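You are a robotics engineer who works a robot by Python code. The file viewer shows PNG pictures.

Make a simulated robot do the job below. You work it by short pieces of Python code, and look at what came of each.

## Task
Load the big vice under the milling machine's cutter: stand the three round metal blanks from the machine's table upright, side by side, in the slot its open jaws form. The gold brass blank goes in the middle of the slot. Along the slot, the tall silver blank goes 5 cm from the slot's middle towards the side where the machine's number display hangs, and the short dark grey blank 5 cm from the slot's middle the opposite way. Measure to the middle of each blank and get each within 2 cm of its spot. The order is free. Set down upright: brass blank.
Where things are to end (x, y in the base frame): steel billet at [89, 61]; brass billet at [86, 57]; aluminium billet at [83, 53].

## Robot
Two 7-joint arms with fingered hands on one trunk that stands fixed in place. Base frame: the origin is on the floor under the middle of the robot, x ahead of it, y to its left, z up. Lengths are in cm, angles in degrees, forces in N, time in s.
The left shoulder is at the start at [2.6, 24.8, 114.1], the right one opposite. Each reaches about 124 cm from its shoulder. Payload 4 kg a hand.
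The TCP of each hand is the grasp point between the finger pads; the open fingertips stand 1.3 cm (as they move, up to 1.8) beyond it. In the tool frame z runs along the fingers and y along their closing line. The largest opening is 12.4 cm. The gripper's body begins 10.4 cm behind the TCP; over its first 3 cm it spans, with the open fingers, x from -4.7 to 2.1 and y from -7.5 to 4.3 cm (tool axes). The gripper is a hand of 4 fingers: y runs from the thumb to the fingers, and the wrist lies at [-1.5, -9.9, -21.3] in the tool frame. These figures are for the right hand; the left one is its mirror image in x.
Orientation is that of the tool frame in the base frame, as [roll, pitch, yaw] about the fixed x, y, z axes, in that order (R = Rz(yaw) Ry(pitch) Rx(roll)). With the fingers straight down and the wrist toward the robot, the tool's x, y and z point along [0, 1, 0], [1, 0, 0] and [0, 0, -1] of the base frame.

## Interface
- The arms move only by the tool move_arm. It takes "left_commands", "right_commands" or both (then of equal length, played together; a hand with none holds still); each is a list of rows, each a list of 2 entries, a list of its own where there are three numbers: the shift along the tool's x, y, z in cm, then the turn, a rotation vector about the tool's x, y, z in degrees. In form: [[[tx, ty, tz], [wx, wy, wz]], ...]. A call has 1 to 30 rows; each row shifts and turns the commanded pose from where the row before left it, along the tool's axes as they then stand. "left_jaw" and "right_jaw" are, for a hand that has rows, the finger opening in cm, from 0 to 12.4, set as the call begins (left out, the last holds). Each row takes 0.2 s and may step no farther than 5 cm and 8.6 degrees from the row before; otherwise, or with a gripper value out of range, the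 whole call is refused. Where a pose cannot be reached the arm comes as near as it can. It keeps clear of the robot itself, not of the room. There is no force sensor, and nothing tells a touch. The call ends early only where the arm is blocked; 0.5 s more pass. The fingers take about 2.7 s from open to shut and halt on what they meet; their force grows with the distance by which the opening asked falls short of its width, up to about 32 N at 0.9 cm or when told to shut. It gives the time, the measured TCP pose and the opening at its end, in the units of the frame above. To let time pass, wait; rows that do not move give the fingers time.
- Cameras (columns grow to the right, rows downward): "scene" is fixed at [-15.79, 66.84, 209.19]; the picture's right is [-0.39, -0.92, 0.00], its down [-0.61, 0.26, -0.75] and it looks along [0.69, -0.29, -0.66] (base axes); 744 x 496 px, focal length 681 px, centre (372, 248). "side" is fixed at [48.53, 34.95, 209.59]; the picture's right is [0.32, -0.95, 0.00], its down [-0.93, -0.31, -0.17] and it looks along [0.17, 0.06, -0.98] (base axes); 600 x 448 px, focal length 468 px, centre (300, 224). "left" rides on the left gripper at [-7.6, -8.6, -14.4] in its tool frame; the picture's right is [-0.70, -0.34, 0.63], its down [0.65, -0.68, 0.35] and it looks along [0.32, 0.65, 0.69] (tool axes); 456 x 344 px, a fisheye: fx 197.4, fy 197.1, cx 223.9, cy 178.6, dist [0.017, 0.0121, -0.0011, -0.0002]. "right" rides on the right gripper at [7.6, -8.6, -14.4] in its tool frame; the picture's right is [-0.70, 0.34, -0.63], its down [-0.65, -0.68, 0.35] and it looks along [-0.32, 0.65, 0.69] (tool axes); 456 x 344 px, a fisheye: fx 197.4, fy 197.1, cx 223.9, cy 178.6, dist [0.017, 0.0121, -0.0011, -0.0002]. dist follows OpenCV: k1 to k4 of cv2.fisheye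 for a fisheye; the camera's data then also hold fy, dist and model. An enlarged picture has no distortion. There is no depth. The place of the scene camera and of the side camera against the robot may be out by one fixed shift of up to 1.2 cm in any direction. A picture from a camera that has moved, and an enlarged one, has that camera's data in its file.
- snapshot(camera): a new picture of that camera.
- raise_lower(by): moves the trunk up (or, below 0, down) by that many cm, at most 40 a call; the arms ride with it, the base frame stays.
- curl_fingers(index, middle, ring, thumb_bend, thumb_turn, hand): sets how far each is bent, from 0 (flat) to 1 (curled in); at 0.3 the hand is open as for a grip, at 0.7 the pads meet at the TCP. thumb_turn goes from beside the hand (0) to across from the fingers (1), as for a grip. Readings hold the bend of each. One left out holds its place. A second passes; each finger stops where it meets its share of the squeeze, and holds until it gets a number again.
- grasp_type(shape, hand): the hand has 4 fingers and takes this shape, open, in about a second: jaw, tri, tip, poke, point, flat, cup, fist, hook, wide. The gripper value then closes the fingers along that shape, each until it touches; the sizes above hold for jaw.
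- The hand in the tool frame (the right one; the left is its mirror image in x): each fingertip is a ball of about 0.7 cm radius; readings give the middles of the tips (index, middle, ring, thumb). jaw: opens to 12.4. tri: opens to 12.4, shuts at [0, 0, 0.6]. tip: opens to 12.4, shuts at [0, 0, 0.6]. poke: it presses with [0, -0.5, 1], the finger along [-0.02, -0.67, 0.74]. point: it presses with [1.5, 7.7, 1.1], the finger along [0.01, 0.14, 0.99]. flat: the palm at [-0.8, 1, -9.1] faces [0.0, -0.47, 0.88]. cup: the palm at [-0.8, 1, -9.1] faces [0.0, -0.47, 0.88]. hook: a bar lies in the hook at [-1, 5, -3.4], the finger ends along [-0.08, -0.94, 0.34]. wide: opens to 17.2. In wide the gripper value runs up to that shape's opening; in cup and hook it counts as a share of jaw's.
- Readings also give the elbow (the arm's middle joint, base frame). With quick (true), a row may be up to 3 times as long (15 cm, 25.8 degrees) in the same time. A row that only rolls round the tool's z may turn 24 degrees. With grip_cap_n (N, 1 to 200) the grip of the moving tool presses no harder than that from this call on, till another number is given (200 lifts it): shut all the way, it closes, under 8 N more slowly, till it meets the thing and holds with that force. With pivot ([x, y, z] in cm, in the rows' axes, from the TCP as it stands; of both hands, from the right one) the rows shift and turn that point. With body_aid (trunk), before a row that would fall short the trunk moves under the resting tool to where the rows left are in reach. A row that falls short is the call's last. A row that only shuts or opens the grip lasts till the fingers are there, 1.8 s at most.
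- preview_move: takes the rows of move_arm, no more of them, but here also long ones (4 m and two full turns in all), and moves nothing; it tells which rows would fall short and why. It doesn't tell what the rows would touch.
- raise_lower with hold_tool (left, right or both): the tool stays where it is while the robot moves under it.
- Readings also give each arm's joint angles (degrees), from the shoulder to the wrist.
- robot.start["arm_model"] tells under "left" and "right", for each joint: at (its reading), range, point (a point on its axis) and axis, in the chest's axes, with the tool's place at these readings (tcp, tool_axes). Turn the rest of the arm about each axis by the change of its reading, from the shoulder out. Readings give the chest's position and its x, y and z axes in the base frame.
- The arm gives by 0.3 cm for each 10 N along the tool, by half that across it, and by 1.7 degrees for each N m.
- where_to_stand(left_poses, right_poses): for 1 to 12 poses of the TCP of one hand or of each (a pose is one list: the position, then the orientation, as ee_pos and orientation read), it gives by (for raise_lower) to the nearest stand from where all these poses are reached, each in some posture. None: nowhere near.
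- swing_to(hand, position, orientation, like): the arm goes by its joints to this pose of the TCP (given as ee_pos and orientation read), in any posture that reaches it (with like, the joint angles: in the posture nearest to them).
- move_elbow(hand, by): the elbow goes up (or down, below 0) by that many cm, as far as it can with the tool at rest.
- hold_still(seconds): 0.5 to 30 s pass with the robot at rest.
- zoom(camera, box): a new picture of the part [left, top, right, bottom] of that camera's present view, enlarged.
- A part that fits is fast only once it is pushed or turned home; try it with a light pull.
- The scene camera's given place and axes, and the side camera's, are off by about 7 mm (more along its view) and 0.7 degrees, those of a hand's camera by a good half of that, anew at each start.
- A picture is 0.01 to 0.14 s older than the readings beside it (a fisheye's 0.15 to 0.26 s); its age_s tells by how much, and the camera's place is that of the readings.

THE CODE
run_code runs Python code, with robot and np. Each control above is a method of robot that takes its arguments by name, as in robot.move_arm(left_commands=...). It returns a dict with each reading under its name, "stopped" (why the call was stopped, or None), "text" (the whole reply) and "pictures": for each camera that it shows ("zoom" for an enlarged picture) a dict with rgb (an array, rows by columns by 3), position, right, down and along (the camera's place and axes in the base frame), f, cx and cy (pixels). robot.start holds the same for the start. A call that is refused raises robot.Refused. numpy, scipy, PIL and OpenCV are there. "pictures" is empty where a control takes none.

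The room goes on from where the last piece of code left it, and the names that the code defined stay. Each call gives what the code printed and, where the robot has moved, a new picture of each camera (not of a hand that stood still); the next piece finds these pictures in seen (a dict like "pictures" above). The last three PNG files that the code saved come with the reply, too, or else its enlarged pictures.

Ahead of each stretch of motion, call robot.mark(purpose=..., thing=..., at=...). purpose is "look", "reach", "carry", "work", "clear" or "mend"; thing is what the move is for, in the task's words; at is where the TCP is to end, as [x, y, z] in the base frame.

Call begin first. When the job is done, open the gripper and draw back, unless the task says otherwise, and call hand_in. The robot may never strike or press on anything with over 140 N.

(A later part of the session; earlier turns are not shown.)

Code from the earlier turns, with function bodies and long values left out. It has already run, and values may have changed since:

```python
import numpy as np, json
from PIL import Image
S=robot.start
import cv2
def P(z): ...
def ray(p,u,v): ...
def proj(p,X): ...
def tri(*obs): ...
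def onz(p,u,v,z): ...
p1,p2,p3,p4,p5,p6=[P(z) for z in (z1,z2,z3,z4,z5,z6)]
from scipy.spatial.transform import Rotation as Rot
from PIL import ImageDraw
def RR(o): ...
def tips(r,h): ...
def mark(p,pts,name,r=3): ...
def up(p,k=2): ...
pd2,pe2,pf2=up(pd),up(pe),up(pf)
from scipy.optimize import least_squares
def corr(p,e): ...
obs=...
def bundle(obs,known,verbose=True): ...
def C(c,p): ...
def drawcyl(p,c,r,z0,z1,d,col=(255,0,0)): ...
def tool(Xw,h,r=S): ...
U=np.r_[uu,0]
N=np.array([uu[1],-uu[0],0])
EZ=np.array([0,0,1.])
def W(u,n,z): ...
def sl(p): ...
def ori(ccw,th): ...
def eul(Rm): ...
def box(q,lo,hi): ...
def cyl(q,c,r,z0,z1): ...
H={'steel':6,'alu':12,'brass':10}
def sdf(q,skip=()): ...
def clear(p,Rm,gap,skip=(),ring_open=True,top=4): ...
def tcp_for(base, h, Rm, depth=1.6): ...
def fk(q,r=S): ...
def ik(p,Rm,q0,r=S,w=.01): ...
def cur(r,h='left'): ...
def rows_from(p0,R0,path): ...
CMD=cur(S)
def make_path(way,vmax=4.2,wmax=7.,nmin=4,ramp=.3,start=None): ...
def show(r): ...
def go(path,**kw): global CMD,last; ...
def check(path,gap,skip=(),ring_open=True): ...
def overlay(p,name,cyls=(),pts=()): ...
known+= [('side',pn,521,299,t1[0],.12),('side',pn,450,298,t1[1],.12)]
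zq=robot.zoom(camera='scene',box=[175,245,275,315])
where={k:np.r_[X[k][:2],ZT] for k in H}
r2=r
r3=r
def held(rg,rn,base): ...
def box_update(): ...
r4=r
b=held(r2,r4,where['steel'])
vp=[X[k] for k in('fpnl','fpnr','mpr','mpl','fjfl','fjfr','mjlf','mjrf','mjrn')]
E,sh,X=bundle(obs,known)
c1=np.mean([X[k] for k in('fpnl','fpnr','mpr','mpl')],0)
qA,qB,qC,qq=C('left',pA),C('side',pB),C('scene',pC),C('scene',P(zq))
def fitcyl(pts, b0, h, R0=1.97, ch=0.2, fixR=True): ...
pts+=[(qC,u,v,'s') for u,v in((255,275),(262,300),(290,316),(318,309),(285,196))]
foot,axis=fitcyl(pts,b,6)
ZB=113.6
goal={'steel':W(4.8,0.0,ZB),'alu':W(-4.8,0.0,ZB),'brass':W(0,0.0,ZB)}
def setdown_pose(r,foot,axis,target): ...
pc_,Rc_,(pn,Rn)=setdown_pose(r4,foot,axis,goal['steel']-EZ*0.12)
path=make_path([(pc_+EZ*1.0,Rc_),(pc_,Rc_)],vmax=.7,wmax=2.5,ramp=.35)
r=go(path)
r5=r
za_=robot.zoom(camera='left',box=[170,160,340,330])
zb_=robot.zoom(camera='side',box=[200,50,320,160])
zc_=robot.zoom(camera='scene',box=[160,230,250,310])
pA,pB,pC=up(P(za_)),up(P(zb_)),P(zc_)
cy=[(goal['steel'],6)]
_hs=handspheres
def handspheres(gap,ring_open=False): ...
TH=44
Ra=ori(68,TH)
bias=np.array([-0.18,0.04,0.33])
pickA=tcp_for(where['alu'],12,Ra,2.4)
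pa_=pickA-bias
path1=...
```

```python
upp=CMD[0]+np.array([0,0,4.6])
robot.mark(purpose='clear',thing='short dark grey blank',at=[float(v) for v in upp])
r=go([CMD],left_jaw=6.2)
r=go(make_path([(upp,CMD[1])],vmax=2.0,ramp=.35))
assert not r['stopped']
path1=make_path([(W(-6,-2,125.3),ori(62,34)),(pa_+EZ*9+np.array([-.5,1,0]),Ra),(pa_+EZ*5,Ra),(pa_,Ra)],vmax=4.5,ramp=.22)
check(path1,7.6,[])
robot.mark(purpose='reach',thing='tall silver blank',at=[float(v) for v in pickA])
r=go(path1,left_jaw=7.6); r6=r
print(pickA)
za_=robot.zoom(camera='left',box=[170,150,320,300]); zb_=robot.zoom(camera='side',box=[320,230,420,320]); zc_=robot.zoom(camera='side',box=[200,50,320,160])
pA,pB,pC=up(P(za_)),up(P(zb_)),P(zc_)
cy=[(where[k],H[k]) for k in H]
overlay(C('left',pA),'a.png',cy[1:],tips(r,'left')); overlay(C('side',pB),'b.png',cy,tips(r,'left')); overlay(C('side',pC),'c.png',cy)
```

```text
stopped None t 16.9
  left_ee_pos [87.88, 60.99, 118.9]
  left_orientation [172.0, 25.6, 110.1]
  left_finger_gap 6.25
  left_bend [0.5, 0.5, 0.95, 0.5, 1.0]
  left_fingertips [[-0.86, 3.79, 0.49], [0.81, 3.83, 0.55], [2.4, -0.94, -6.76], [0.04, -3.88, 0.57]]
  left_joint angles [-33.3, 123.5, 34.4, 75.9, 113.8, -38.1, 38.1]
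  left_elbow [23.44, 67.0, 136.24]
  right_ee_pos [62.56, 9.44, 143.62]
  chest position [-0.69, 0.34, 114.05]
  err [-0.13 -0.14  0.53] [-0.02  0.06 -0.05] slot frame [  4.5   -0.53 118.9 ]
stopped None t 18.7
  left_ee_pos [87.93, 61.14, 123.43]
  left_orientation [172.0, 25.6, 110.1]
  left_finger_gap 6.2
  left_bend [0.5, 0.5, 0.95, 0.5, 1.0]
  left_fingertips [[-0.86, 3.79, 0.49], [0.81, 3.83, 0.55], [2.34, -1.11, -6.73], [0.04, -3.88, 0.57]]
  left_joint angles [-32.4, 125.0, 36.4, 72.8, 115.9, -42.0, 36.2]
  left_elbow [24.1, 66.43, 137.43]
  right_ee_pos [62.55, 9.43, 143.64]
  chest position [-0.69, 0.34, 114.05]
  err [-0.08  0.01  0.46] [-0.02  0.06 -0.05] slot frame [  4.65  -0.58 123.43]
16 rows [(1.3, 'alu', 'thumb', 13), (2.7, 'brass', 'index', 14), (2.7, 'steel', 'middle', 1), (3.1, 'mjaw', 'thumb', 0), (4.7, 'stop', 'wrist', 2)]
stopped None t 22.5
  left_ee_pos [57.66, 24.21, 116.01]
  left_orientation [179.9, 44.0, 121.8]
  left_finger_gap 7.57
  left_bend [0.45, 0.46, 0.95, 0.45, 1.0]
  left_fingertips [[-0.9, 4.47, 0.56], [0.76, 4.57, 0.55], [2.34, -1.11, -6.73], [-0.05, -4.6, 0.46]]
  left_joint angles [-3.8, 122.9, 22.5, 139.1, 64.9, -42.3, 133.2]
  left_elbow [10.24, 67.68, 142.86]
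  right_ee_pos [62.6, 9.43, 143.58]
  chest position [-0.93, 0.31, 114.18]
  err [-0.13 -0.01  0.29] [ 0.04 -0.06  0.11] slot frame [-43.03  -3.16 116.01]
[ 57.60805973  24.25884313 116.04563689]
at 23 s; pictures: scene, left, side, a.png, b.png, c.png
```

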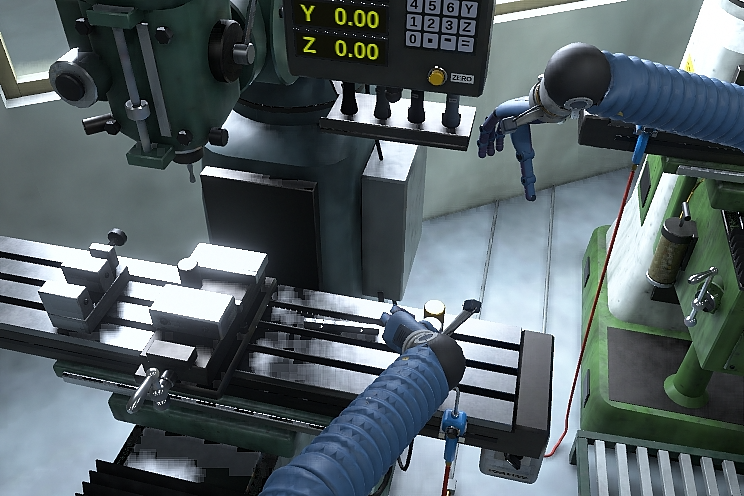

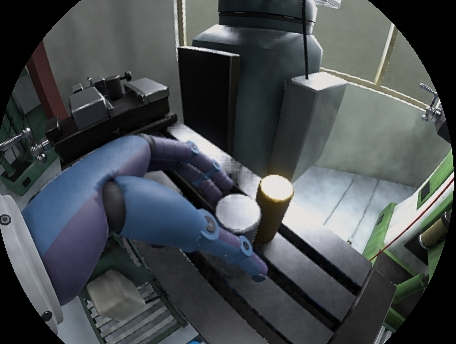

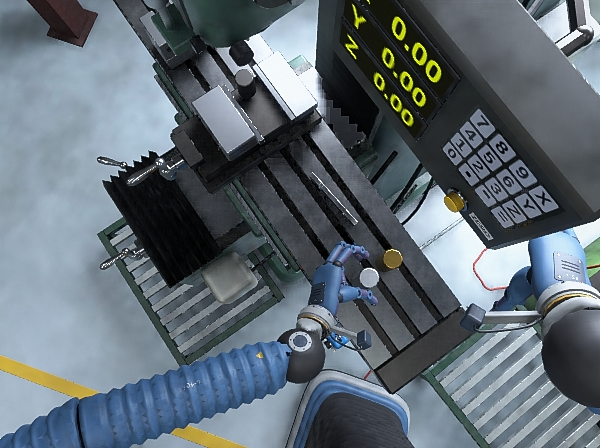

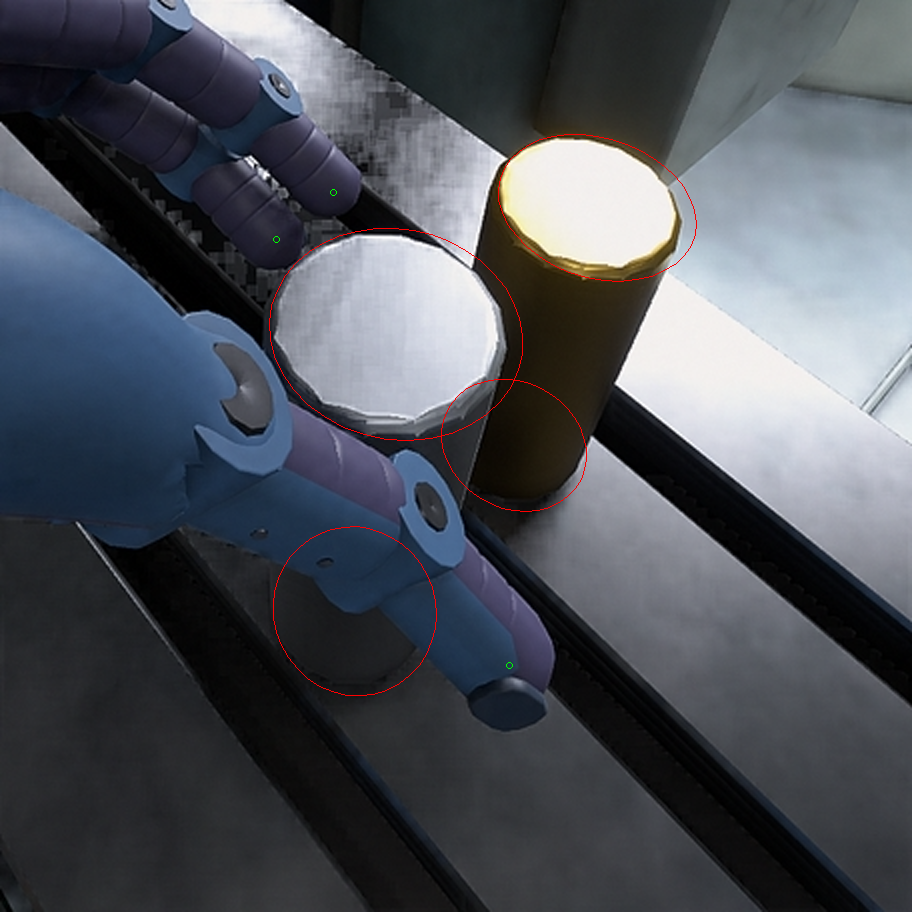

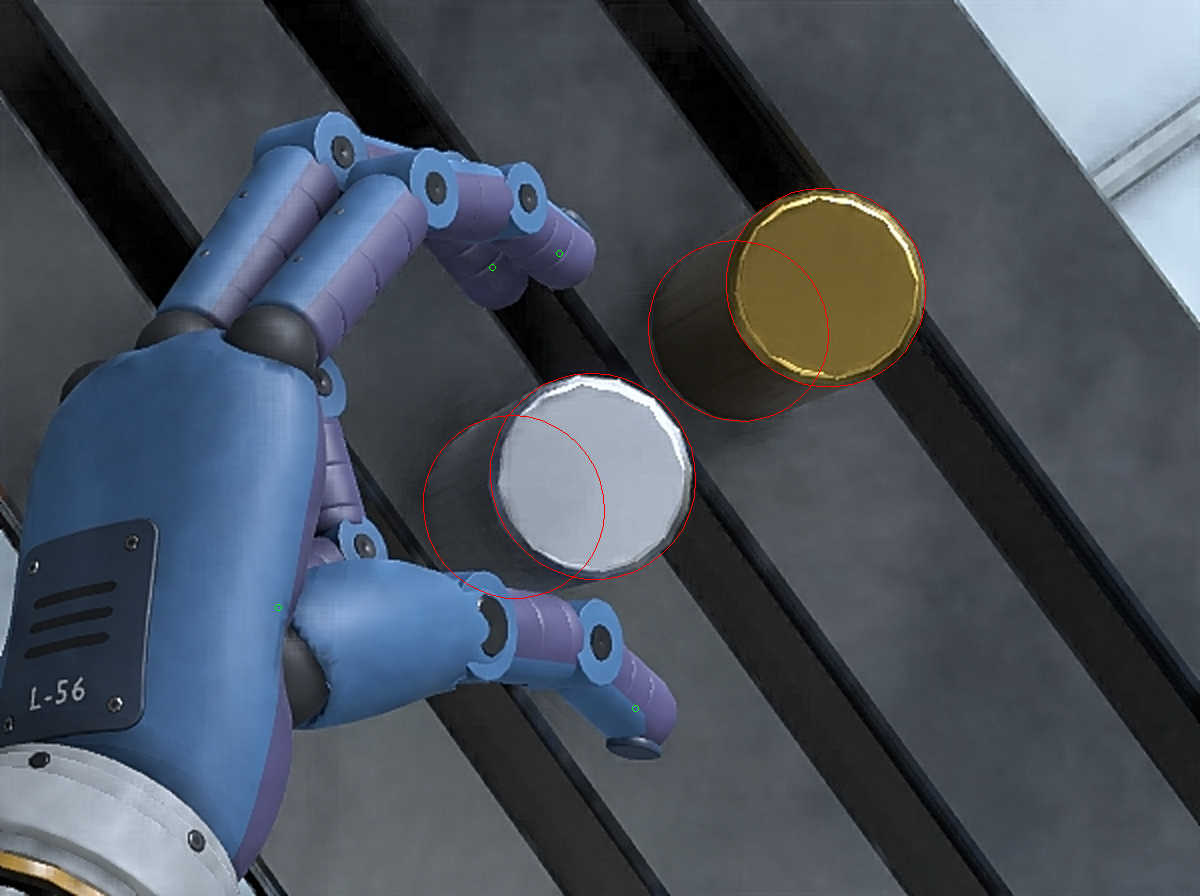

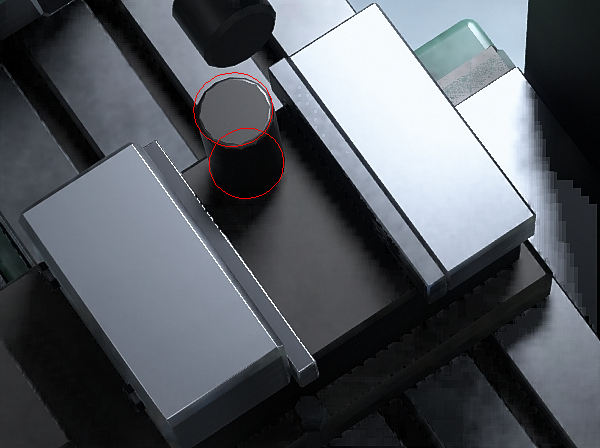

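```python
zs1=robot.zoom(camera='side',box=[220,55,270,110]); zs2=robot.zoom(camera='scene',box=[165,245,215,295])
r=go([CMD],left_jaw=0.0); r7=r
assert 3.3<r['left_finger_gap']<4.6
robot.mark(purpose='carry',thing='tall silver blank',at=[float(v) for v in tcp_for(goal['alu'],12,Ra,2.4)])
r=go(make_path([(CMD[0]+EZ*3.0,Ra)],vmax=1.4,ramp=.35)); r8=r
b=held(r6,r8,where['alu']); print(b)
za_=robot.zoom(camera='left',box=[170,150,320,300]); zb_=robot.zoom(camera='side',box=[320,230,420,320])
pA,pB=up(P(za_)),up(P(zb_))
overlay(C('left',pA),'a.png',[(b,12)],tips(r,'left')); overlay(C('side',pB),'b.png',[(b,12)],tips(r,'left'))
ps1,ps2=P(zs1),P(zs2)
Image.fromarray(np.vstack([np.pad(ps1['rgb'],((0,0),(0,144),(0,0))),ps2['rgb']])).save('c.png')
```

```text
stopped None t 24.6
  left_ee_pos [57.7, 24.23, 116.26]
  left_orientation [179.6, 43.9, 121.5]
  left_finger_gap 4.39
  left_bend [0.59, 0.59, 0.97, 0.52, 1.0]
  left_fingertips [[-0.91, 2.36, 0.5], [0.89, 2.53, 0.48], [2.4, -1.09, -7.1], [0.21, -2.89, 0.92]]
  left_joint angles [-3.8, 122.9, 22.6, 139.2, 64.6, -42.5, 133.5]
  left_elbow [10.24, 67.68, 142.86]
  right_ee_pos [62.55, 9.47, 143.61]
  chest position [-0.95, 0.33, 114.19]
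  err [-0.09  0.01  0.54] [ 0.24 -0.19  0.01] slot frame [-42.99  -3.14 116.26]
stopped None t 26.6
  left_ee_pos [57.78, 24.08, 118.93]
  left_orientation [179.9, 44.0, 121.7]
  left_finger_gap 0.0
  left_bend [0.7, 0.71, 0.99, 0.71, 1.0]
  left_fingertips [[-0.92, 0.38, 0.5], [0.78, 0.12, 0.4], [2.43, -0.91, -7.39], [-0.05, -0.17, 0.63]]
  left_joint angles [-1.3, 124.1, 23.0, 137.5, 70.6, -41.9, 129.7]
  left_elbow [8.97, 66.9, 144.28]
  right_ee_pos [62.57, 9.48, 143.59]
  chest position [-0.95, 0.34, 114.18]
  err [-0.01 -0.14  0.21] [ 0.04 -0.06  0.01] slot frame [-43.07  -2.99 118.93]
[ 57.92869703  23.80374091 108.97      ]
at 27 s; pictures: scene, left, side, a.png, b.png, c.png
```

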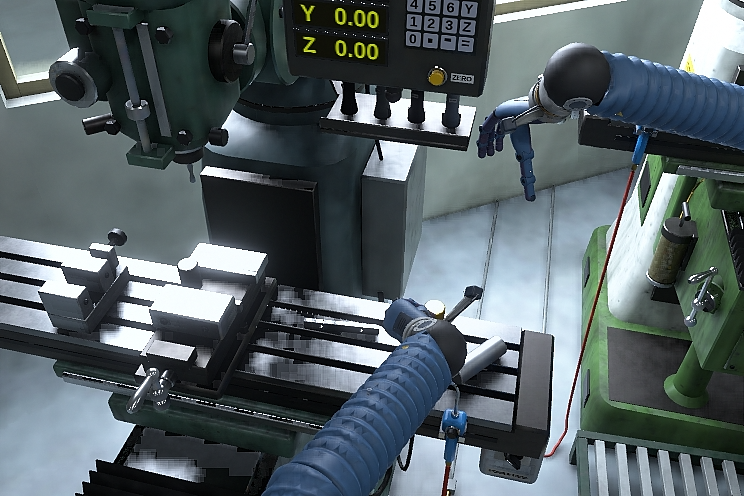

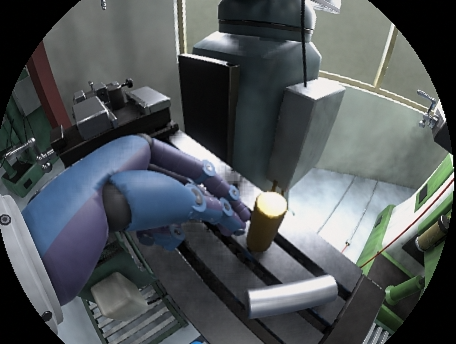

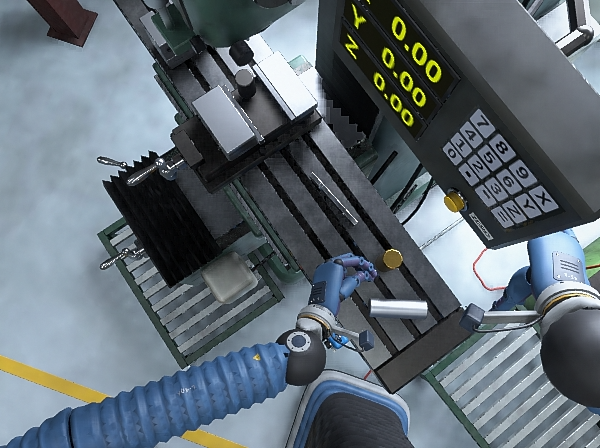

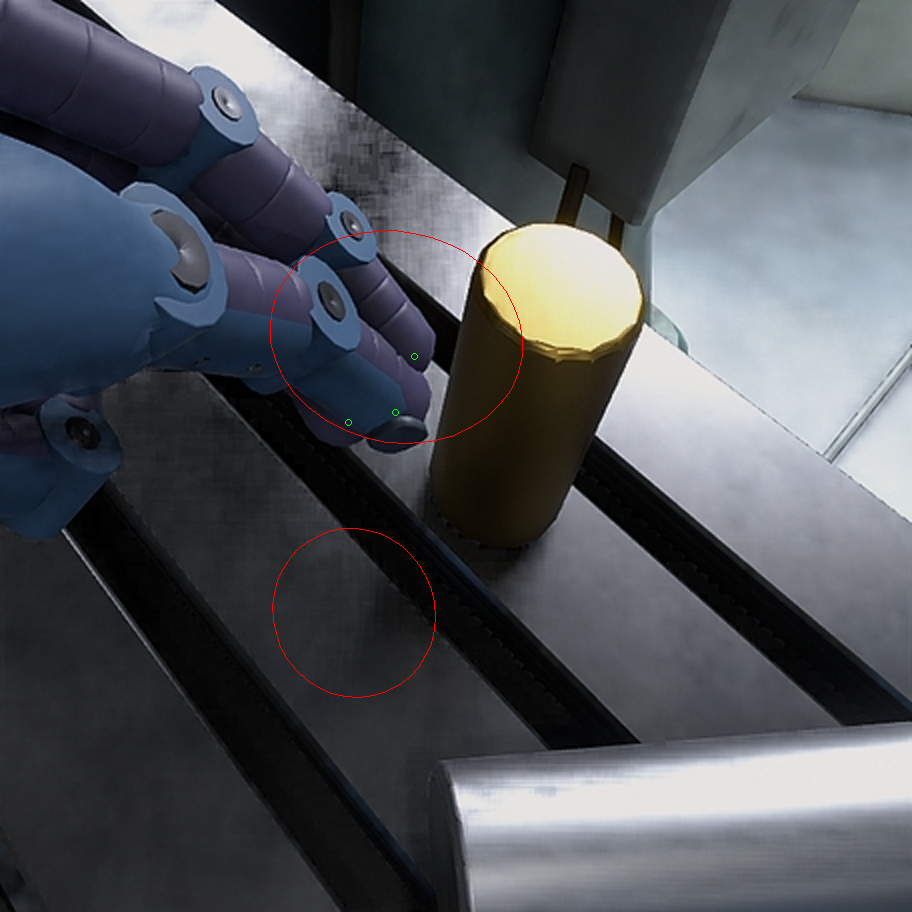

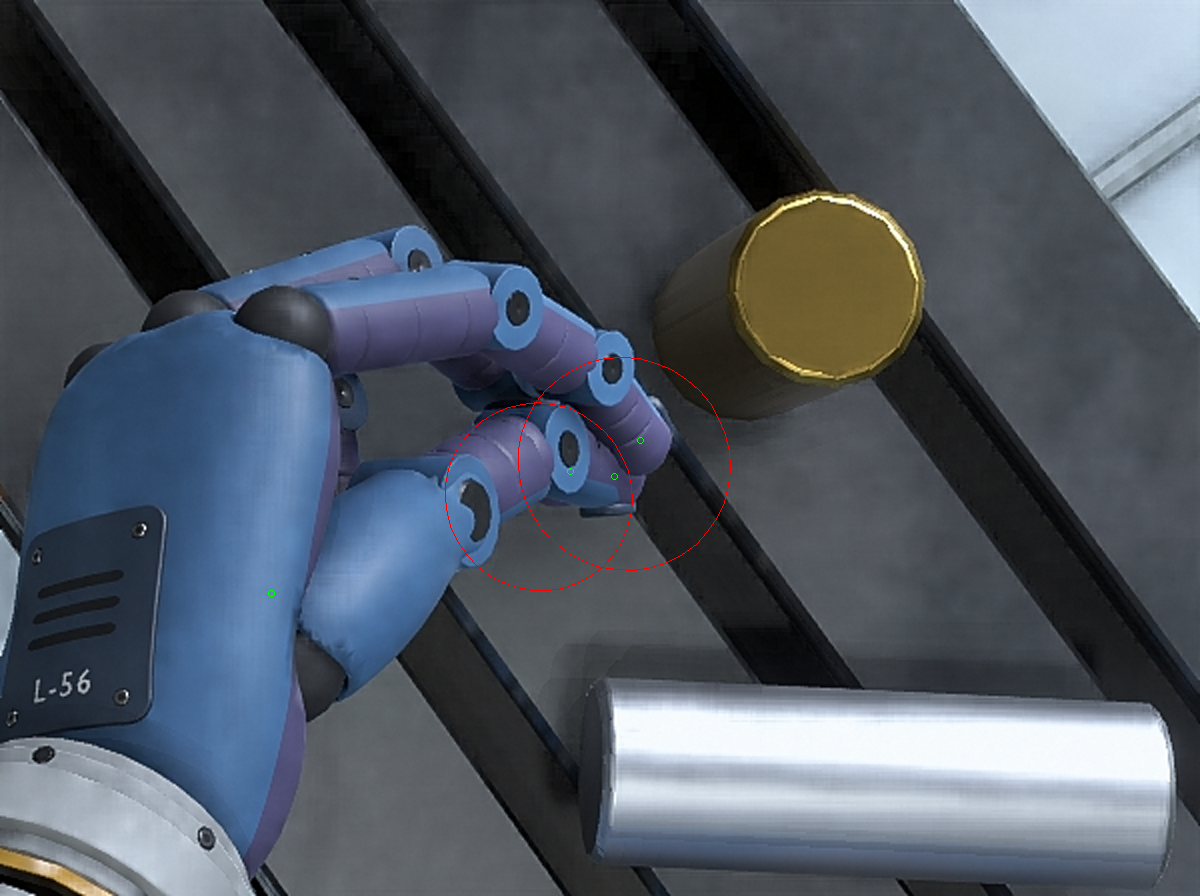

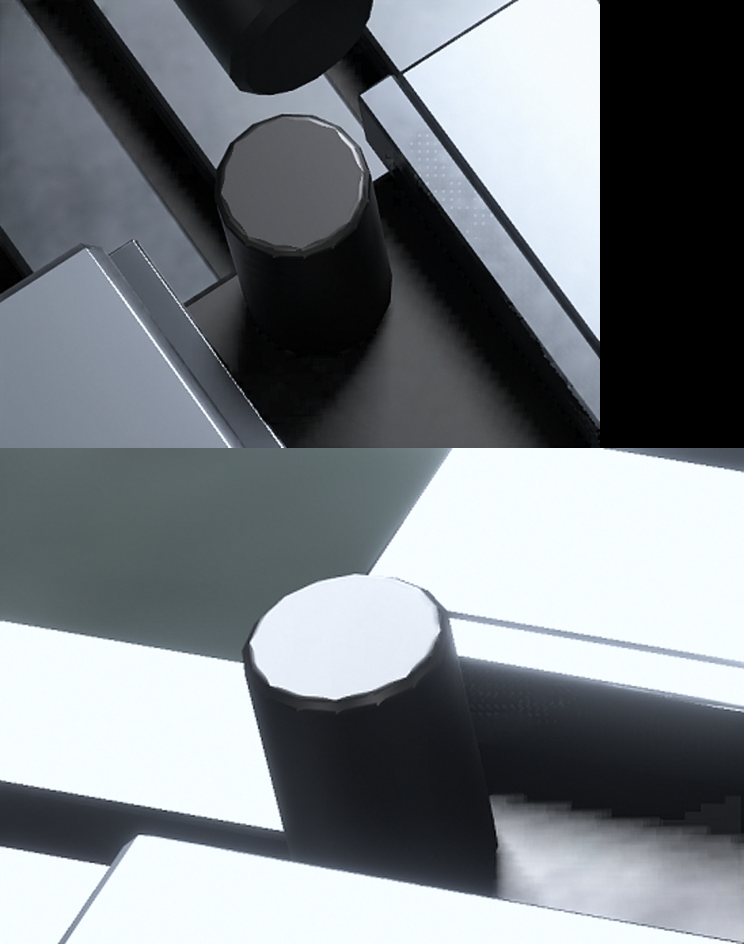

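```python
print(r7['pictures'].keys())
def crop(p,box,k):
    q=dict(p); l,t,rr,bb=box
    q['rgb']=cv2.resize(p['rgb'][t:bb,l:rr],None,fx=k,fy=k,interpolation=cv2.INTER_CUBIC)
    q['f']=p['f']*k; q['cx']=(p['cx']-l)*k; q['cy']=(p['cy']-t)*k
    if 'fy' in p: q['fy']=p['fy']*k
    return q
if 'left' in r7['pictures']:
    a=crop(r7['pictures']['left'],[170,150,310,290],5); b_=crop(r7['pictures']['side'],[320,230,420,330],7)
    overlay(C('left',a),'t1.png',[(where['alu'],12)],tips(r7,'left')); overlay(C('side',b_),'t2.png',[(where['alu'],12)],tips(r7,'left'))
    Image.fromarray(np.hstack([np.array(Image.open('t1.png')),np.array(Image.open('t2.png'))])).save('a.png')
zt1=robot.zoom(camera='side',box=[340,240,480,360]); zt2=robot.zoom(camera='scene',box=[410,290,550,400])
pt1,pt2=up(P(zt1)),up(P(zt2),1.5)
Image.fromarray(pt1['rgb']).save('b.png'); Image.fromarray(pt2['rgb']).save('c.png')
print('steel top now',tri((C('side',ps1),293,183),(C('scene',ps2),345,637-448)))
import os; print(sorted(os.listdir('.')))
```

```text
dict_keys([])
steel top now (array([ 88.44,  60.8 , 119.52]), [0.0, 0.0])
['.link', '.mark', '.new', '.shown', 'a.png', 'b.png', 'c.png', 'now.json', 'pics', 'printed.txt']
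at 29 s; pictures: b.png, c.png
```

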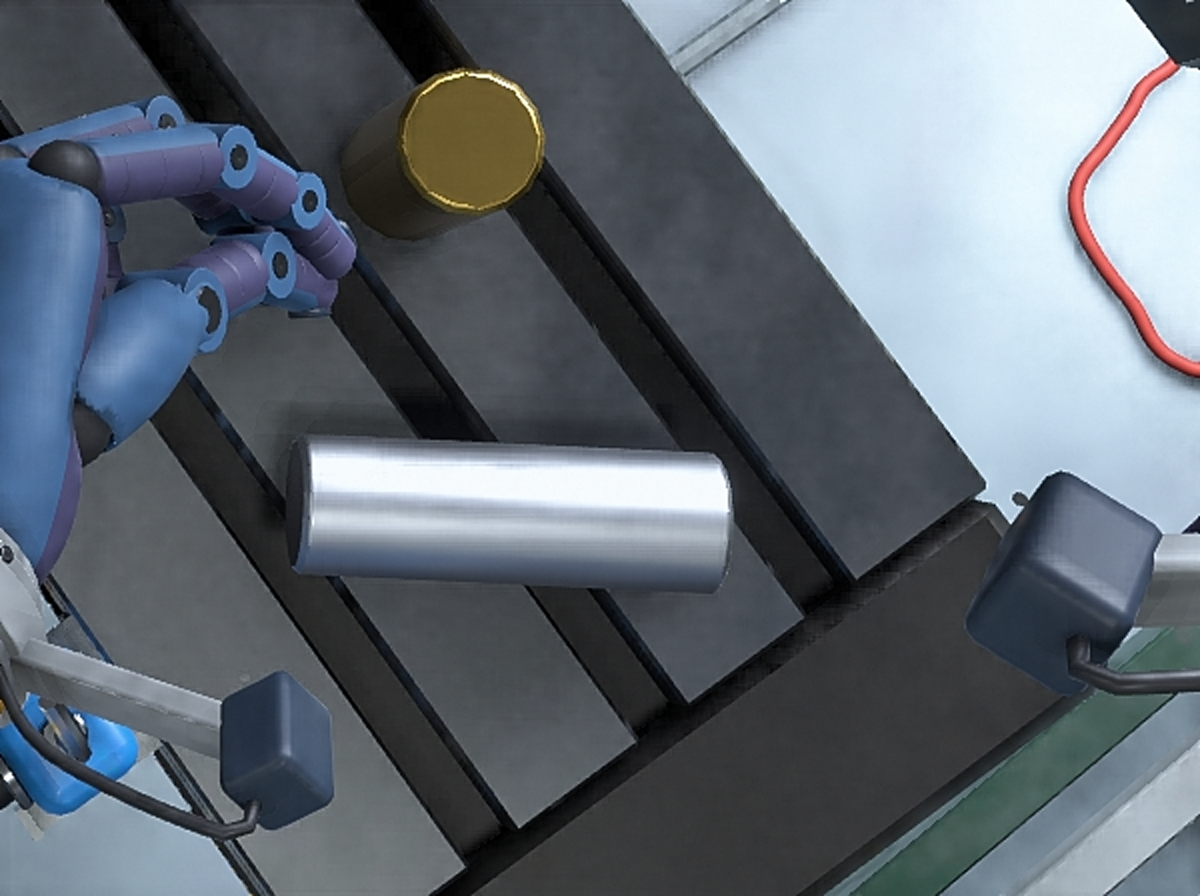

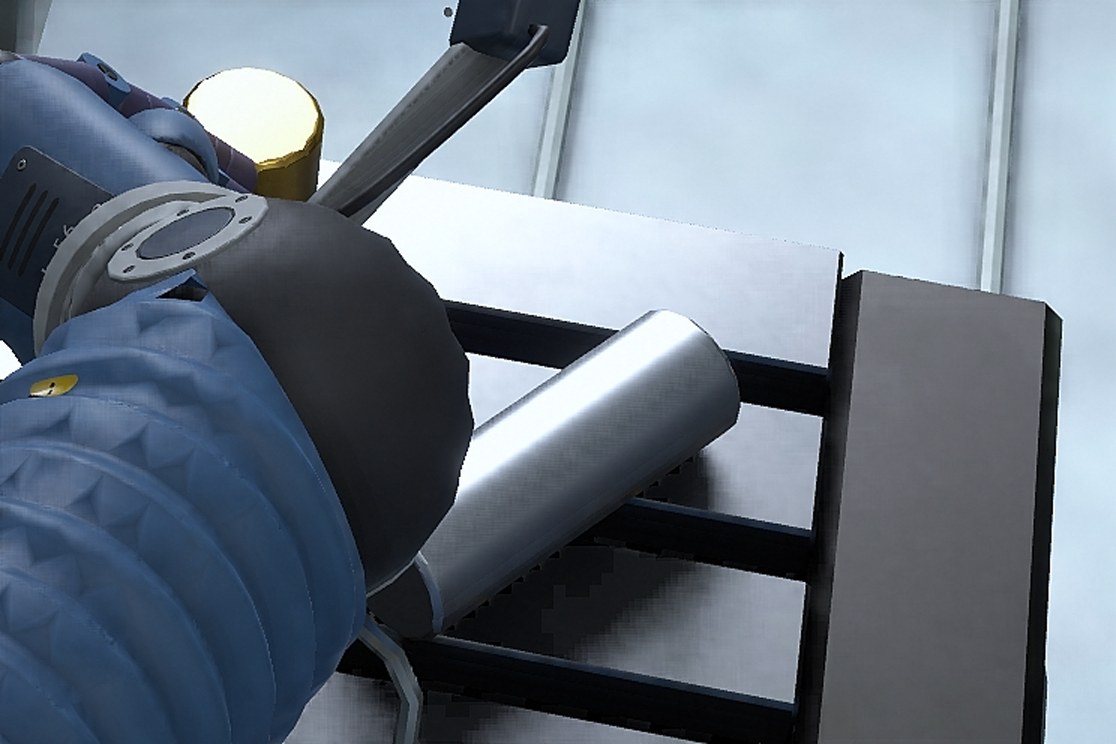

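```python
zt3=robot.zoom(camera='side',box=[340,240,480,360]); pt3=up(P(zt3)); print(zt3.get('time_s'),zt3['text'])
d=np.abs(pt3['rgb'].astype(int)-pt1['rgb'].astype(int)).mean(2); print('diff',d[420:600,280:740].mean(),d[100:300,560:700].mean())
zu=robot.zoom(camera='left',box=[230,250,370,344]); pu=up(P(zu))
Image.fromarray(pt3['rgb']).save('a.png'); Image.fromarray(pu['rgb']).save('b.png')
# thumb and finger joints in the steel grip (r3)
pl_=up(P(robot.zoom(camera='left',box=[185,170,295,280]))); ps_=up(P(robot.zoom(camera='side',box=[295,205,385,280])))
def repose(p,rfrom,rto):
    pf_,Rf=cur(rfrom); pt_,Rt=cur(rto); q=dict(p); M=Rt@Rf.T
    q['position']=pt_+M@(np.array(p['position'])-pf_)
    for k in('right','down','along'): q[k]=M@np.array(p[k])
    return q
for nm,rr,pts in (('held',r3,[('IP',(431,463),(579,605)),('MCP',(178,330),(510,562)),('idxDIP',(322,48),(648,270)),('nail',(538,683),(567,713))]),('standing',r2,[('IP',(450,492),(565,645)),('MCP',(195,345),(499,597)),('idxDIP',(322,55),(630,308)),('nail',(558,752),(546,765))])):
    ql_=C('left',repose(pl_,r8,rr))
    for n,a,b_ in pts:
        w,e=tri((ql_,*a),(C('side',ps_),*b_)); print(nm,n,tool(w,'left',rr),e)
print(os.listdir('pics')[-5:])
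```

```text
None 3.73 times; it has an f, cx and cy of its own
diff 0.7643558776167472 0.7798690476190476
held IP [-1.29 -1.8  -2.1 ] [0.01, 0.01]
held MCP [-1.73 -1.54 -5.92] [0.01, 0.01]
held idxDIP [-1.96  3.98 -1.37] [0.01, 0.01]
held nail [-0.29 -3.4  -0.06] [0.03, 0.03]
standing IP [-1.23 -2.09 -1.97] [0.05, 0.05]
standing MCP [-1.71 -1.71 -5.84] [0.07, 0.07]
standing idxDIP [-1.92  3.84 -1.42] [0.01, 0.01]
standing nail [ 0.03 -3.96  0.3 ] [0.04, 0.04]
['015_zoom.png', '001_scene.json', '068_zoom.json', '000_right.json', '000_side.png']
at 33 s; pictures: a.png, b.png
```

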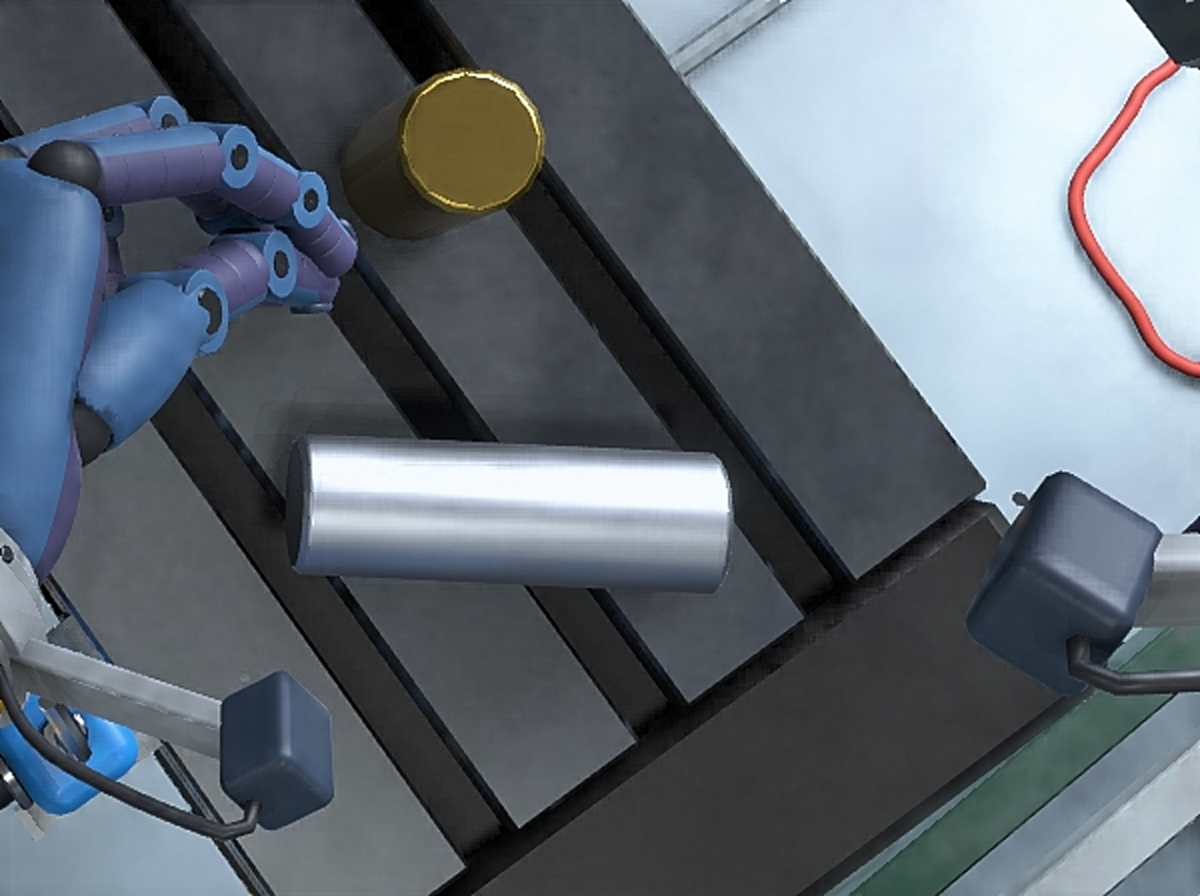

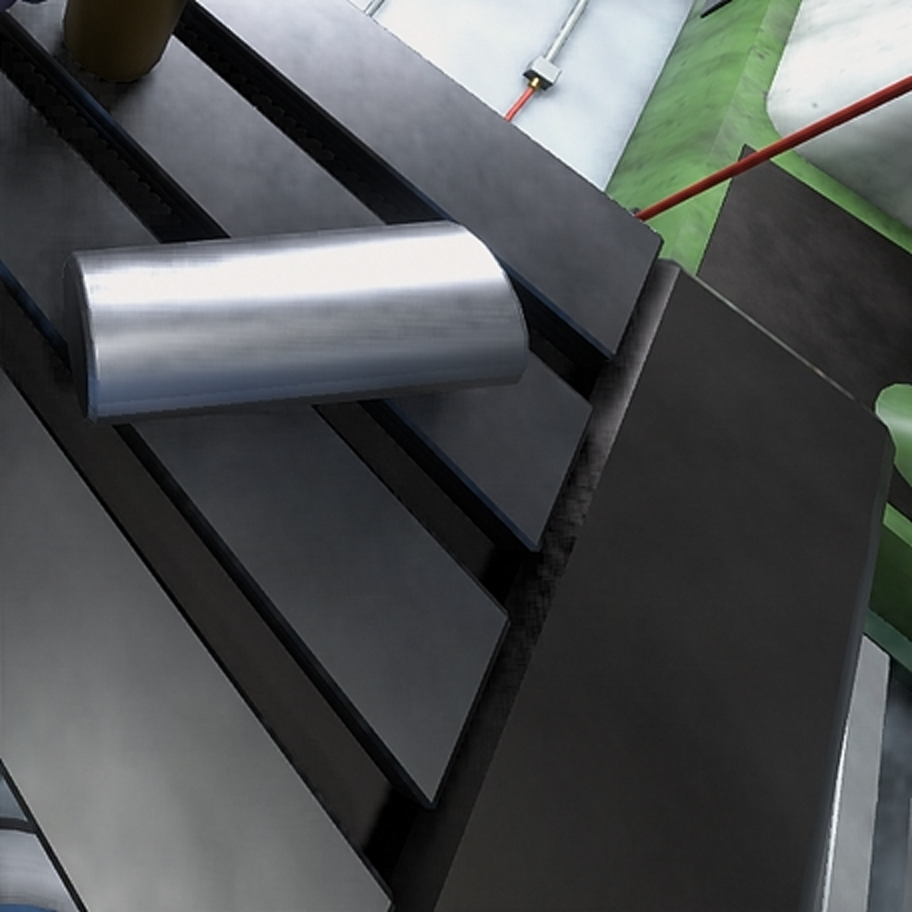

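```python
pl6=up(P(robot.zoom(camera='left',box=[170,150,320,300])))
def onplane(p,rfrom,u,v,xp):
    o,d=ray(C('left',p),u,v); p_,R_=cur(rfrom); o=R_.T@(o-p_); d=R_.T@d; return (o+d*(xp-o[0])/d[0])[1:].round(2)
for nm,p,rf,ip,mcp,nail,rr in (('open',pd2,S,(589,649),(412,525),(662,780),S),('7.6',pl6,r8,(431,505),(244,388),(508,705),r6),('standing',pl_,r8,(450,492),(195,345),(558,752),r2),('held',pl_,r8,(431,463),(178,330),(538,683),r3),('shut',pl6,r8,(331,300),(180,250),(398,434),r8)):
    I=onplane(p,rf,*ip,-.99); M=onplane(p,rf,*mcp,-1.4); Nn=onplane(p,rf,*nail,0); T=np.array(rr['left_fingertips'][3][1:])
    print(nm,'IP',I,'MCP',M,'nail',Nn,'tip',T,'flare',np.degrees(np.arctan2(I[0]-T[0],T[1]-I[1])).round(1),np.linalg.norm(T-I).round(2))
# steel in the hand at r4
p_,R_=cur(r4); f_=R_.T@(foot-p_); a_=R_.T@axis; print('steel axis in tool',f_.round(2),a_.round(3),'top',(f_+6*a_).round(2))
for t in r4['left_fingertips']:
    w=np.array(t)-f_; print('  height',(w@a_).round(2),'radial',np.linalg.norm(w-(w@a_)*a_).round(2))
# lying blank
qt1,qt2,qu=C('side',pt3),C('scene',pt2),C('left',pu)
sil=[(qt1,u,v) for u,v in((330,437),(500,443),(700,453),(330,575),(500,584),(700,592),(733,520),(287,500),(290,545),(294,455),(728,475),(728,570))]
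sil+=[(qt2,u,v) for u,v in((500,410),(640,322),(500,589),(700,447),(738,385),(715,342),(680,316))]
sil+=[(qu,u,v) for u,v in((110,249),(260,236),(420,224),(140,420),(300,405),(490,385),(528,340),(505,270),(66,300))]
def fitlying(sil,m0,ang0):
    rays=[ray(*s) for s in sil]
    def f(x):
        a=np.array([np.cos(x[3]),np.sin(x[3]),0]); res=[]
        for o,d in rays:
            t0=(x[:3]-o)@d; Q=o+np.outer(np.linspace(t0-9,t0+9,901),d)-x[:3]; zz=Q@a; rr=np.linalg.norm(Q-np.outer(zz,a),axis=1)
            dz=np.abs(zz)-x[5]/2; res.append(np.max([rr-x[4],dz,(rr-x[4]+dz+.2)/2**.5],0).min())
        return np.array(res)
    s=least_squares(f,np.r_[m0,ang0,1.95,12],jac='3-point'); print(s.x.round(3),np.degrees(s.x[3]).round(1),s.fun.round(2)); return s.x
xl=fitlying(sil,[55,14,108],np.radians(107))
print('nozzle tip',tri((C('scene',p1),534,415),(C('side',S['pictures']['side']),344,329)))
zv=robot.zoom(camera='side',box=[310,305,390,375])
```

```text
open IP [-5.86 -2.66] MCP [-4.41 -6.25] nail [-7.47 -0.4 ] tip [-6.86  0.08] flare 20.1 2.92
7.6 IP [-2.73 -1.39] MCP [-1.88 -5.31] nail [-5.06  0.12] tip [-4.6   0.46] flare 45.3 2.63
standing IP [-1.8  -1.37] MCP [-1.28 -5.29] nail [-3.94  0.32] tip [-3.07  0.81] flare 30.2 2.52
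held IP [-1.48 -1.49] MCP [-1.16 -5.45] nail [-3.2   0.55] tip [-2.66  0.92] flare 26.1 2.68
shut IP [ 0.96 -1.6 ] MCP [ 0.2  -5.64] nail [-0.59  0.5 ] tip [-0.17  0.63] flare 26.9 2.5
steel axis in tool [ 1.98 -0.21  4.87] [-0.433  0.131 -0.892] top [-0.62  0.57 -0.48]
  height 5.49 radial 2.27
  height 4.67 radial 2.35
  height 11.18 radial 6.39
  height 4.26 radial 2.99
[ 54.63   15.142 108.306   1.853   1.942  11.927] 106.2 [-0.17 -0.1  -0.11  0.15  0.17  0.12 -0.02  0.06  0.03 -0.04 -0.03  0.02
 -0.01 -0.15  0.09  0.04  0.08  0.02 -0.04  0.17  0.2   0.18 -0.18 -0.18
 -0.22 -0.07  0.05 -0.06]
nozzle tip (array([ 47.05,  25.54, 115.96]), [0.2, 0.2])
at 36 s; pictures: 085_zoom.png, 086_zoom.png
```

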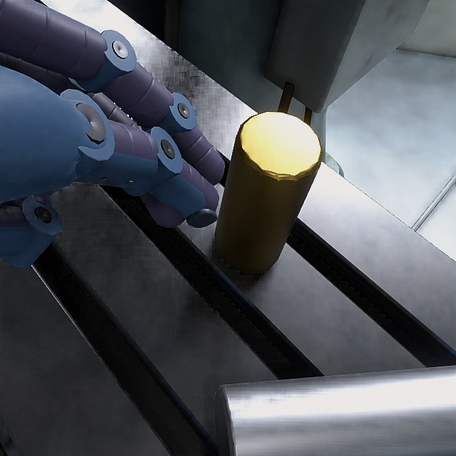

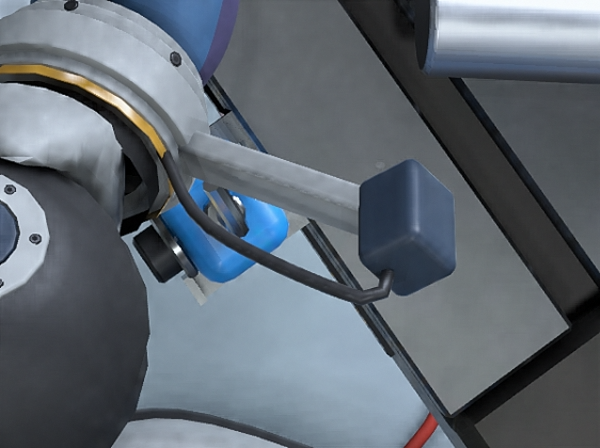

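```python
s0=crop(S['pictures']['side'],[305,305,375,375],9); r0=crop(S['pictures']['right'],[0,230,70,300],9); c0p=crop(S['pictures']['scene'],[420,370,490,440],9)
Image.fromarray(np.hstack([s0['rgb'],r0['rgb'],c0p['rgb']])).save('a.png')
im=Image.open('a.png').convert('RGB'); d=ImageDraw.Draw(im)
for z in range(106,122,2):
    w=onz(C('scene',p1),534,415,z)
    for i,(c,p) in enumerate((('side',s0),('right',r0))):
        u,v=proj(C(c,p),w); d.ellipse([u+630*i-3,v-3,u+630*i+3,v+3],outline=(255,0,0)); d.text((u+630*i+5,v),str(z),fill=(255,255,0))
im.save('a.png')
```

```text
at 36 s; pictures: a.png
```

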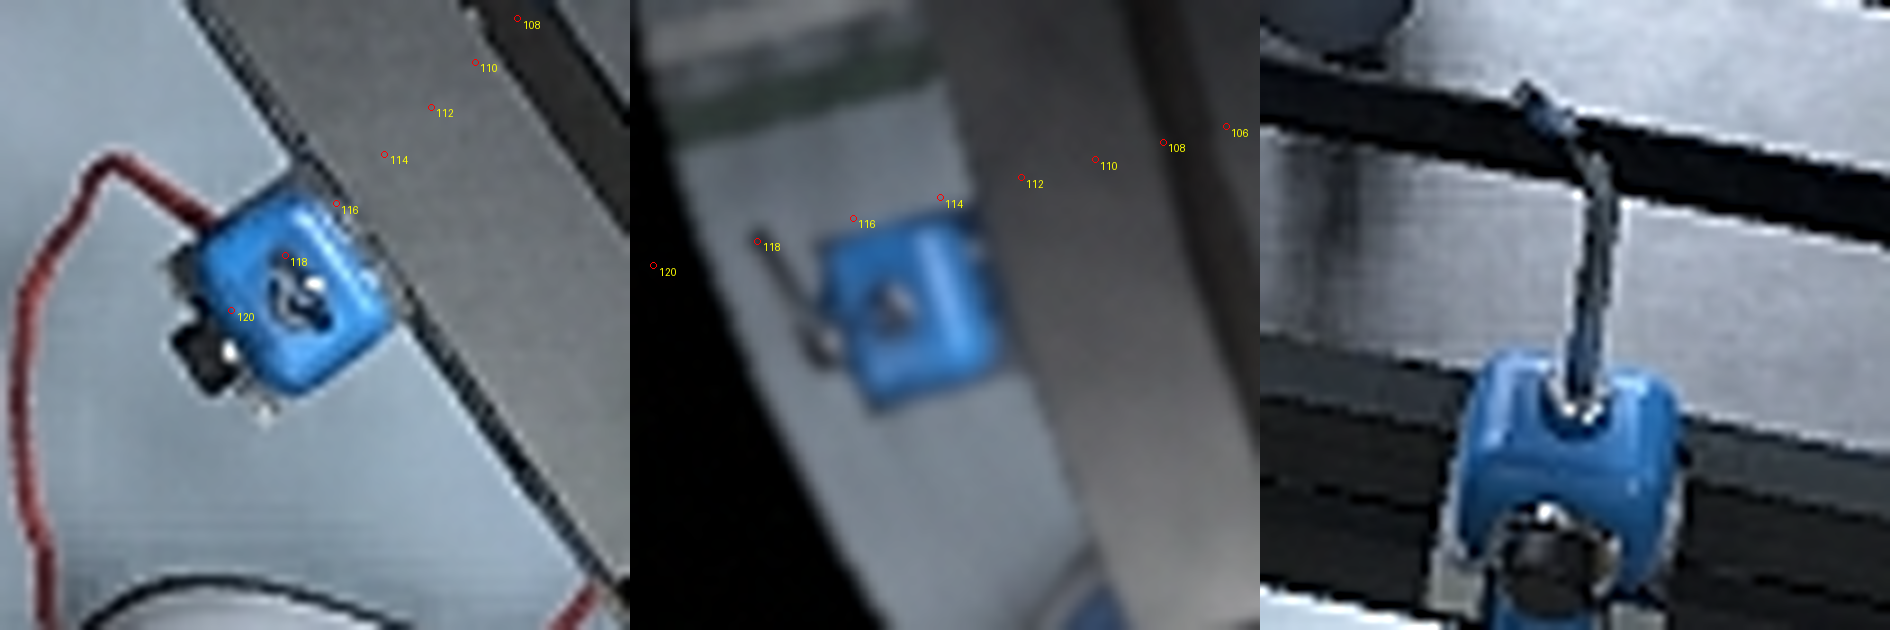

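```python
def handspheres(gap,ring_open=False):
    out=[]
    def chain(name,pts,rs):
        for i in range(len(pts)-1):
            for t in np.linspace(0,1,5): out.append((name,np.array(pts[i])*(1-t)+np.array(pts[i+1])*t,rs[i]*(1-t)+rs[i+1]*t))
    g=gap/2+.7
    ip=np.interp(gap,[0,4,7.6,12.4],[.9,-1.6,-2.8,-5.9]); mc=np.interp(gap,[0,4,7.6,12.4],[.2,-1.2,-1.9,-4.4])
    chain('thumb',[(0,-g,.65),(0,ip,-1.5),(0,mc,-5.5),(0,-2.5,-11)],[.8,1.0,1.4,2.2])
    s=(12.4-gap)/12.4
    for nm,x in (('index',-.88),('middle',.88)):
        chain(nm,[(x,g,.5),(x,7-4.4*s,-1.7+.5*s),(x*1.15,6.8-2.2*s,-4.6+.5*s),(x*1.25,4.1,-9.1)],[.7,.95,1.1,1.2])
    chain('ring',[(3.3,4.1,-9.1),(3.1,3.6,-4.6),(2.8,.8,-4.6),(2.5,-1,-6.7)],[1.2,1.1,1.1,.8])
    for x in(-.5,1.3,3.): chain('palm',[(x,3,-10),(x,-3.5,-14.5)],[1.7,2.2])
    chain('wrist',[(1.5,-5.5,-15.5),(1.5,-9.9,-21.3)],[4.2,4.8])
    chain('cam',[(-7.6,-8.6,-14.4),(-7.9,-9.5,-15.4),(0,-7,-17)],[1.6,1.8,1.])
    return out
_sdf0=sdf
RH=[(np.array(last['right_ee_pos'])+RR(last['right_orientation'])@(h[1]*[-1,1,1]),h[2]) for h in _hs(12.4)]
RHq=sl(np.array([h[0] for h in RH])); RHr=np.array([h[1] for h in RH])
def sdf(q,skip=()):
    o=_sdf0(q,skip); g=sl([45.2,26.0,0])
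    o['gun']=np.minimum(cyl(q,g,1.3,100,118.4),cyl(q,g,3,90,111.5))
    o['righthand']=(np.linalg.norm(q[:,None]-RHq[None],axis=-1)-RHr).min(1)
    return o
ZT=106.1; ZB=113.6
where={'steel':np.array([88.44,60.8,113.55]),'brass':np.r_[X['brass'][:2],ZT]}
def gripframe(th,ph):
    t,f=np.radians([th,ph]); yp=np.array([0,np.cos(f),np.sin(f)]); zp=np.array([0,-np.sin(f),np.cos(f)]); ex=np.array([1.,0,0])
    d=np.sin(t)*ex+np.cos(t)*zp; w=-np.cos(t)*ex+np.sin(t)*zp
    return d,yp,w
def pose_for(A_tool,th,ph,A,dw,yw):
    d,yp,w=gripframe(th,ph); yw=yw-dw*(yw@dw); yw/=np.linalg.norm(yw)
    Rm=np.array([dw,yw,np.cross(dw,yw)]).T@np.array([d,yp,np.cross(d,yp)])
    return A-Rm@A_tool,Rm
At=np.array([0,.47,-.45]); dL=np.array([np.cos(xl[3]),np.sin(xl[3]),0]); yL=np.array([dL[1],-dL[0],0])
mid=np.array([xl[0],xl[1],108.08]); GL=8.6
A=mid-dL*(GL-6)
for th in(65,72,80):
  for roll in(16,20,24,28):
    p,Rm=pose_for(At,th,21,A,dL,yL*np.cos(np.radians(roll))-EZ*np.sin(np.radians(roll)))
    hs=[(p+Rm@np.array(t))[2]-ZT-.7 for t in((-.88,2.95,.5),(-.88,4.2,.5),(0,-3,.85),(0,-4.3,.5))]
    print(th,roll,eul(Rm).round(0),np.round(hs,2))
```

```text
65 16 [177. -24.  99.] [ 0.19  0.26 -0.1   0.15]
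65 20 [-179.  -23.   97.] [0.02 0.01 0.14 0.48]
65 24 [-175.  -23.   95.] [-0.14 -0.24  0.37  0.8 ]
65 28 [-171.  -22.   94.] [-0.29 -0.48  0.62  1.13]
72 16 [176. -17. 101.] [ 0.29  0.38 -0.2   0.04]
72 20 [180. -17. 100.] [0.12 0.12 0.03 0.37]
72 24 [-176.  -16.   99.] [-0.05 -0.13  0.27  0.7 ]
72 28 [-172.  -16.   98.] [-0.21 -0.38  0.52  1.03]
80 16 [175. -10. 103.] [ 0.4   0.51 -0.28 -0.04]
80 20 [179.  -9. 103.] [ 0.23  0.25 -0.05  0.28]
80 24 [-177.   -9.  102.] [ 0.06 -0.01  0.2   0.62]
80 28 [-173.   -9.  101.] [-0.1  -0.26  0.45  0.95]
at 36 s; pictures: none, as the robot has not moved
```

```python
THL=72
pG,RG=pose_for(At,THL,21,A+EZ*.12,dL,yL*np.cos(np.radians(21))-EZ*np.sin(np.radians(21)))
print(pG,eul(RG),clear(pG,RG,7.2,top=5))
dT,_,_=gripframe(THL,21)
def yaw_dir(ccw): a=np.radians(ccw); return np.cos(a)*N+np.sin(a)*U
for ccw in(60,75,90,105,120):
    pP,RP=pose_for(At,THL,21,goal['alu']+EZ*GL,-EZ,yaw_dir(ccw))
    q,e=ik(pP,RP,np.array(last['left_joint angles']),last)
    print(ccw,sl(pP).round(1),clear(pP,RP,6.6),q.round(0),round(e,2),fk(q,last)[2][3].round(0), sl(pP+RP@[1.5,-9.9,-21.3]).round(0))
```

```text
[ 54.8621351   12.69155235 107.77689216] [-179.02008399  -16.76770879   99.53578623] [(0.2, 'table', 'index'), (4.2, 'brass', 'middle'), (11.1, 'gun', 'thumb'), (12.1, 'righthand', 'wrist'), (16.5, 'bar', 'middle')]
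60 [ -5.3   0.3 122. ] [(1.0, 'mjaw', 'ring'), (2.9, 'steel', 'middle'), (3.4, 'mplate', 'ring'), (4.9, 'fixed', 'middle')] [-29. 107.  35. 101.  43. -15. 137.] 0.04 [ 15.  74. 127.] [-12. -22. 126.]
75 [ -5.2   0.5 122. ] [(1.0, 'mjaw', 'ring'), (3.3, 'steel', 'middle'), (3.4, 'mplate', 'ring'), (4.9, 'fixed', 'thumb')] [-28. 109.  34. 107.  25. -35. 159.] 0.04 [ 15.  73. 129.] [-17. -19. 126.]
90 [ -5.1   0.6 122. ] [(1.0, 'mjaw', 'ring'), (3.4, 'mplate', 'ring'), (3.6, 'steel', 'middle'), (4.5, 'fixed', 'thumb')] [-27. 116.  31. 110.  24. -54. 171.] 0.03 [ 18.  71. 133.] [-22. -15. 126.]
105 [ -4.9   0.6 122. ] [(1.0, 'mjaw', 'ring'), (3.4, 'mplate', 'ring'), (4.0, 'steel', 'middle'), (4.3, 'fixed', 'thumb')] [-39. 118.  44. 110.  26. -75. 171.] 0.05 [ 23.  69. 132.] [-25. -10. 126.]
120 [ -4.8   0.6 122. ] [(1.0, 'mjaw', 'ring'), (3.4, 'mplate', 'ring'), (4.3, 'fixed', 'thumb'), (4.7, 'steel', 'middle')] [-51. 121.  59. 107.  26. -95. 171.] 0.06 [ 28.  68. 129.] [-27.  -5. 126.]
at 36 s; pictures: none, as the robot has not moved
```

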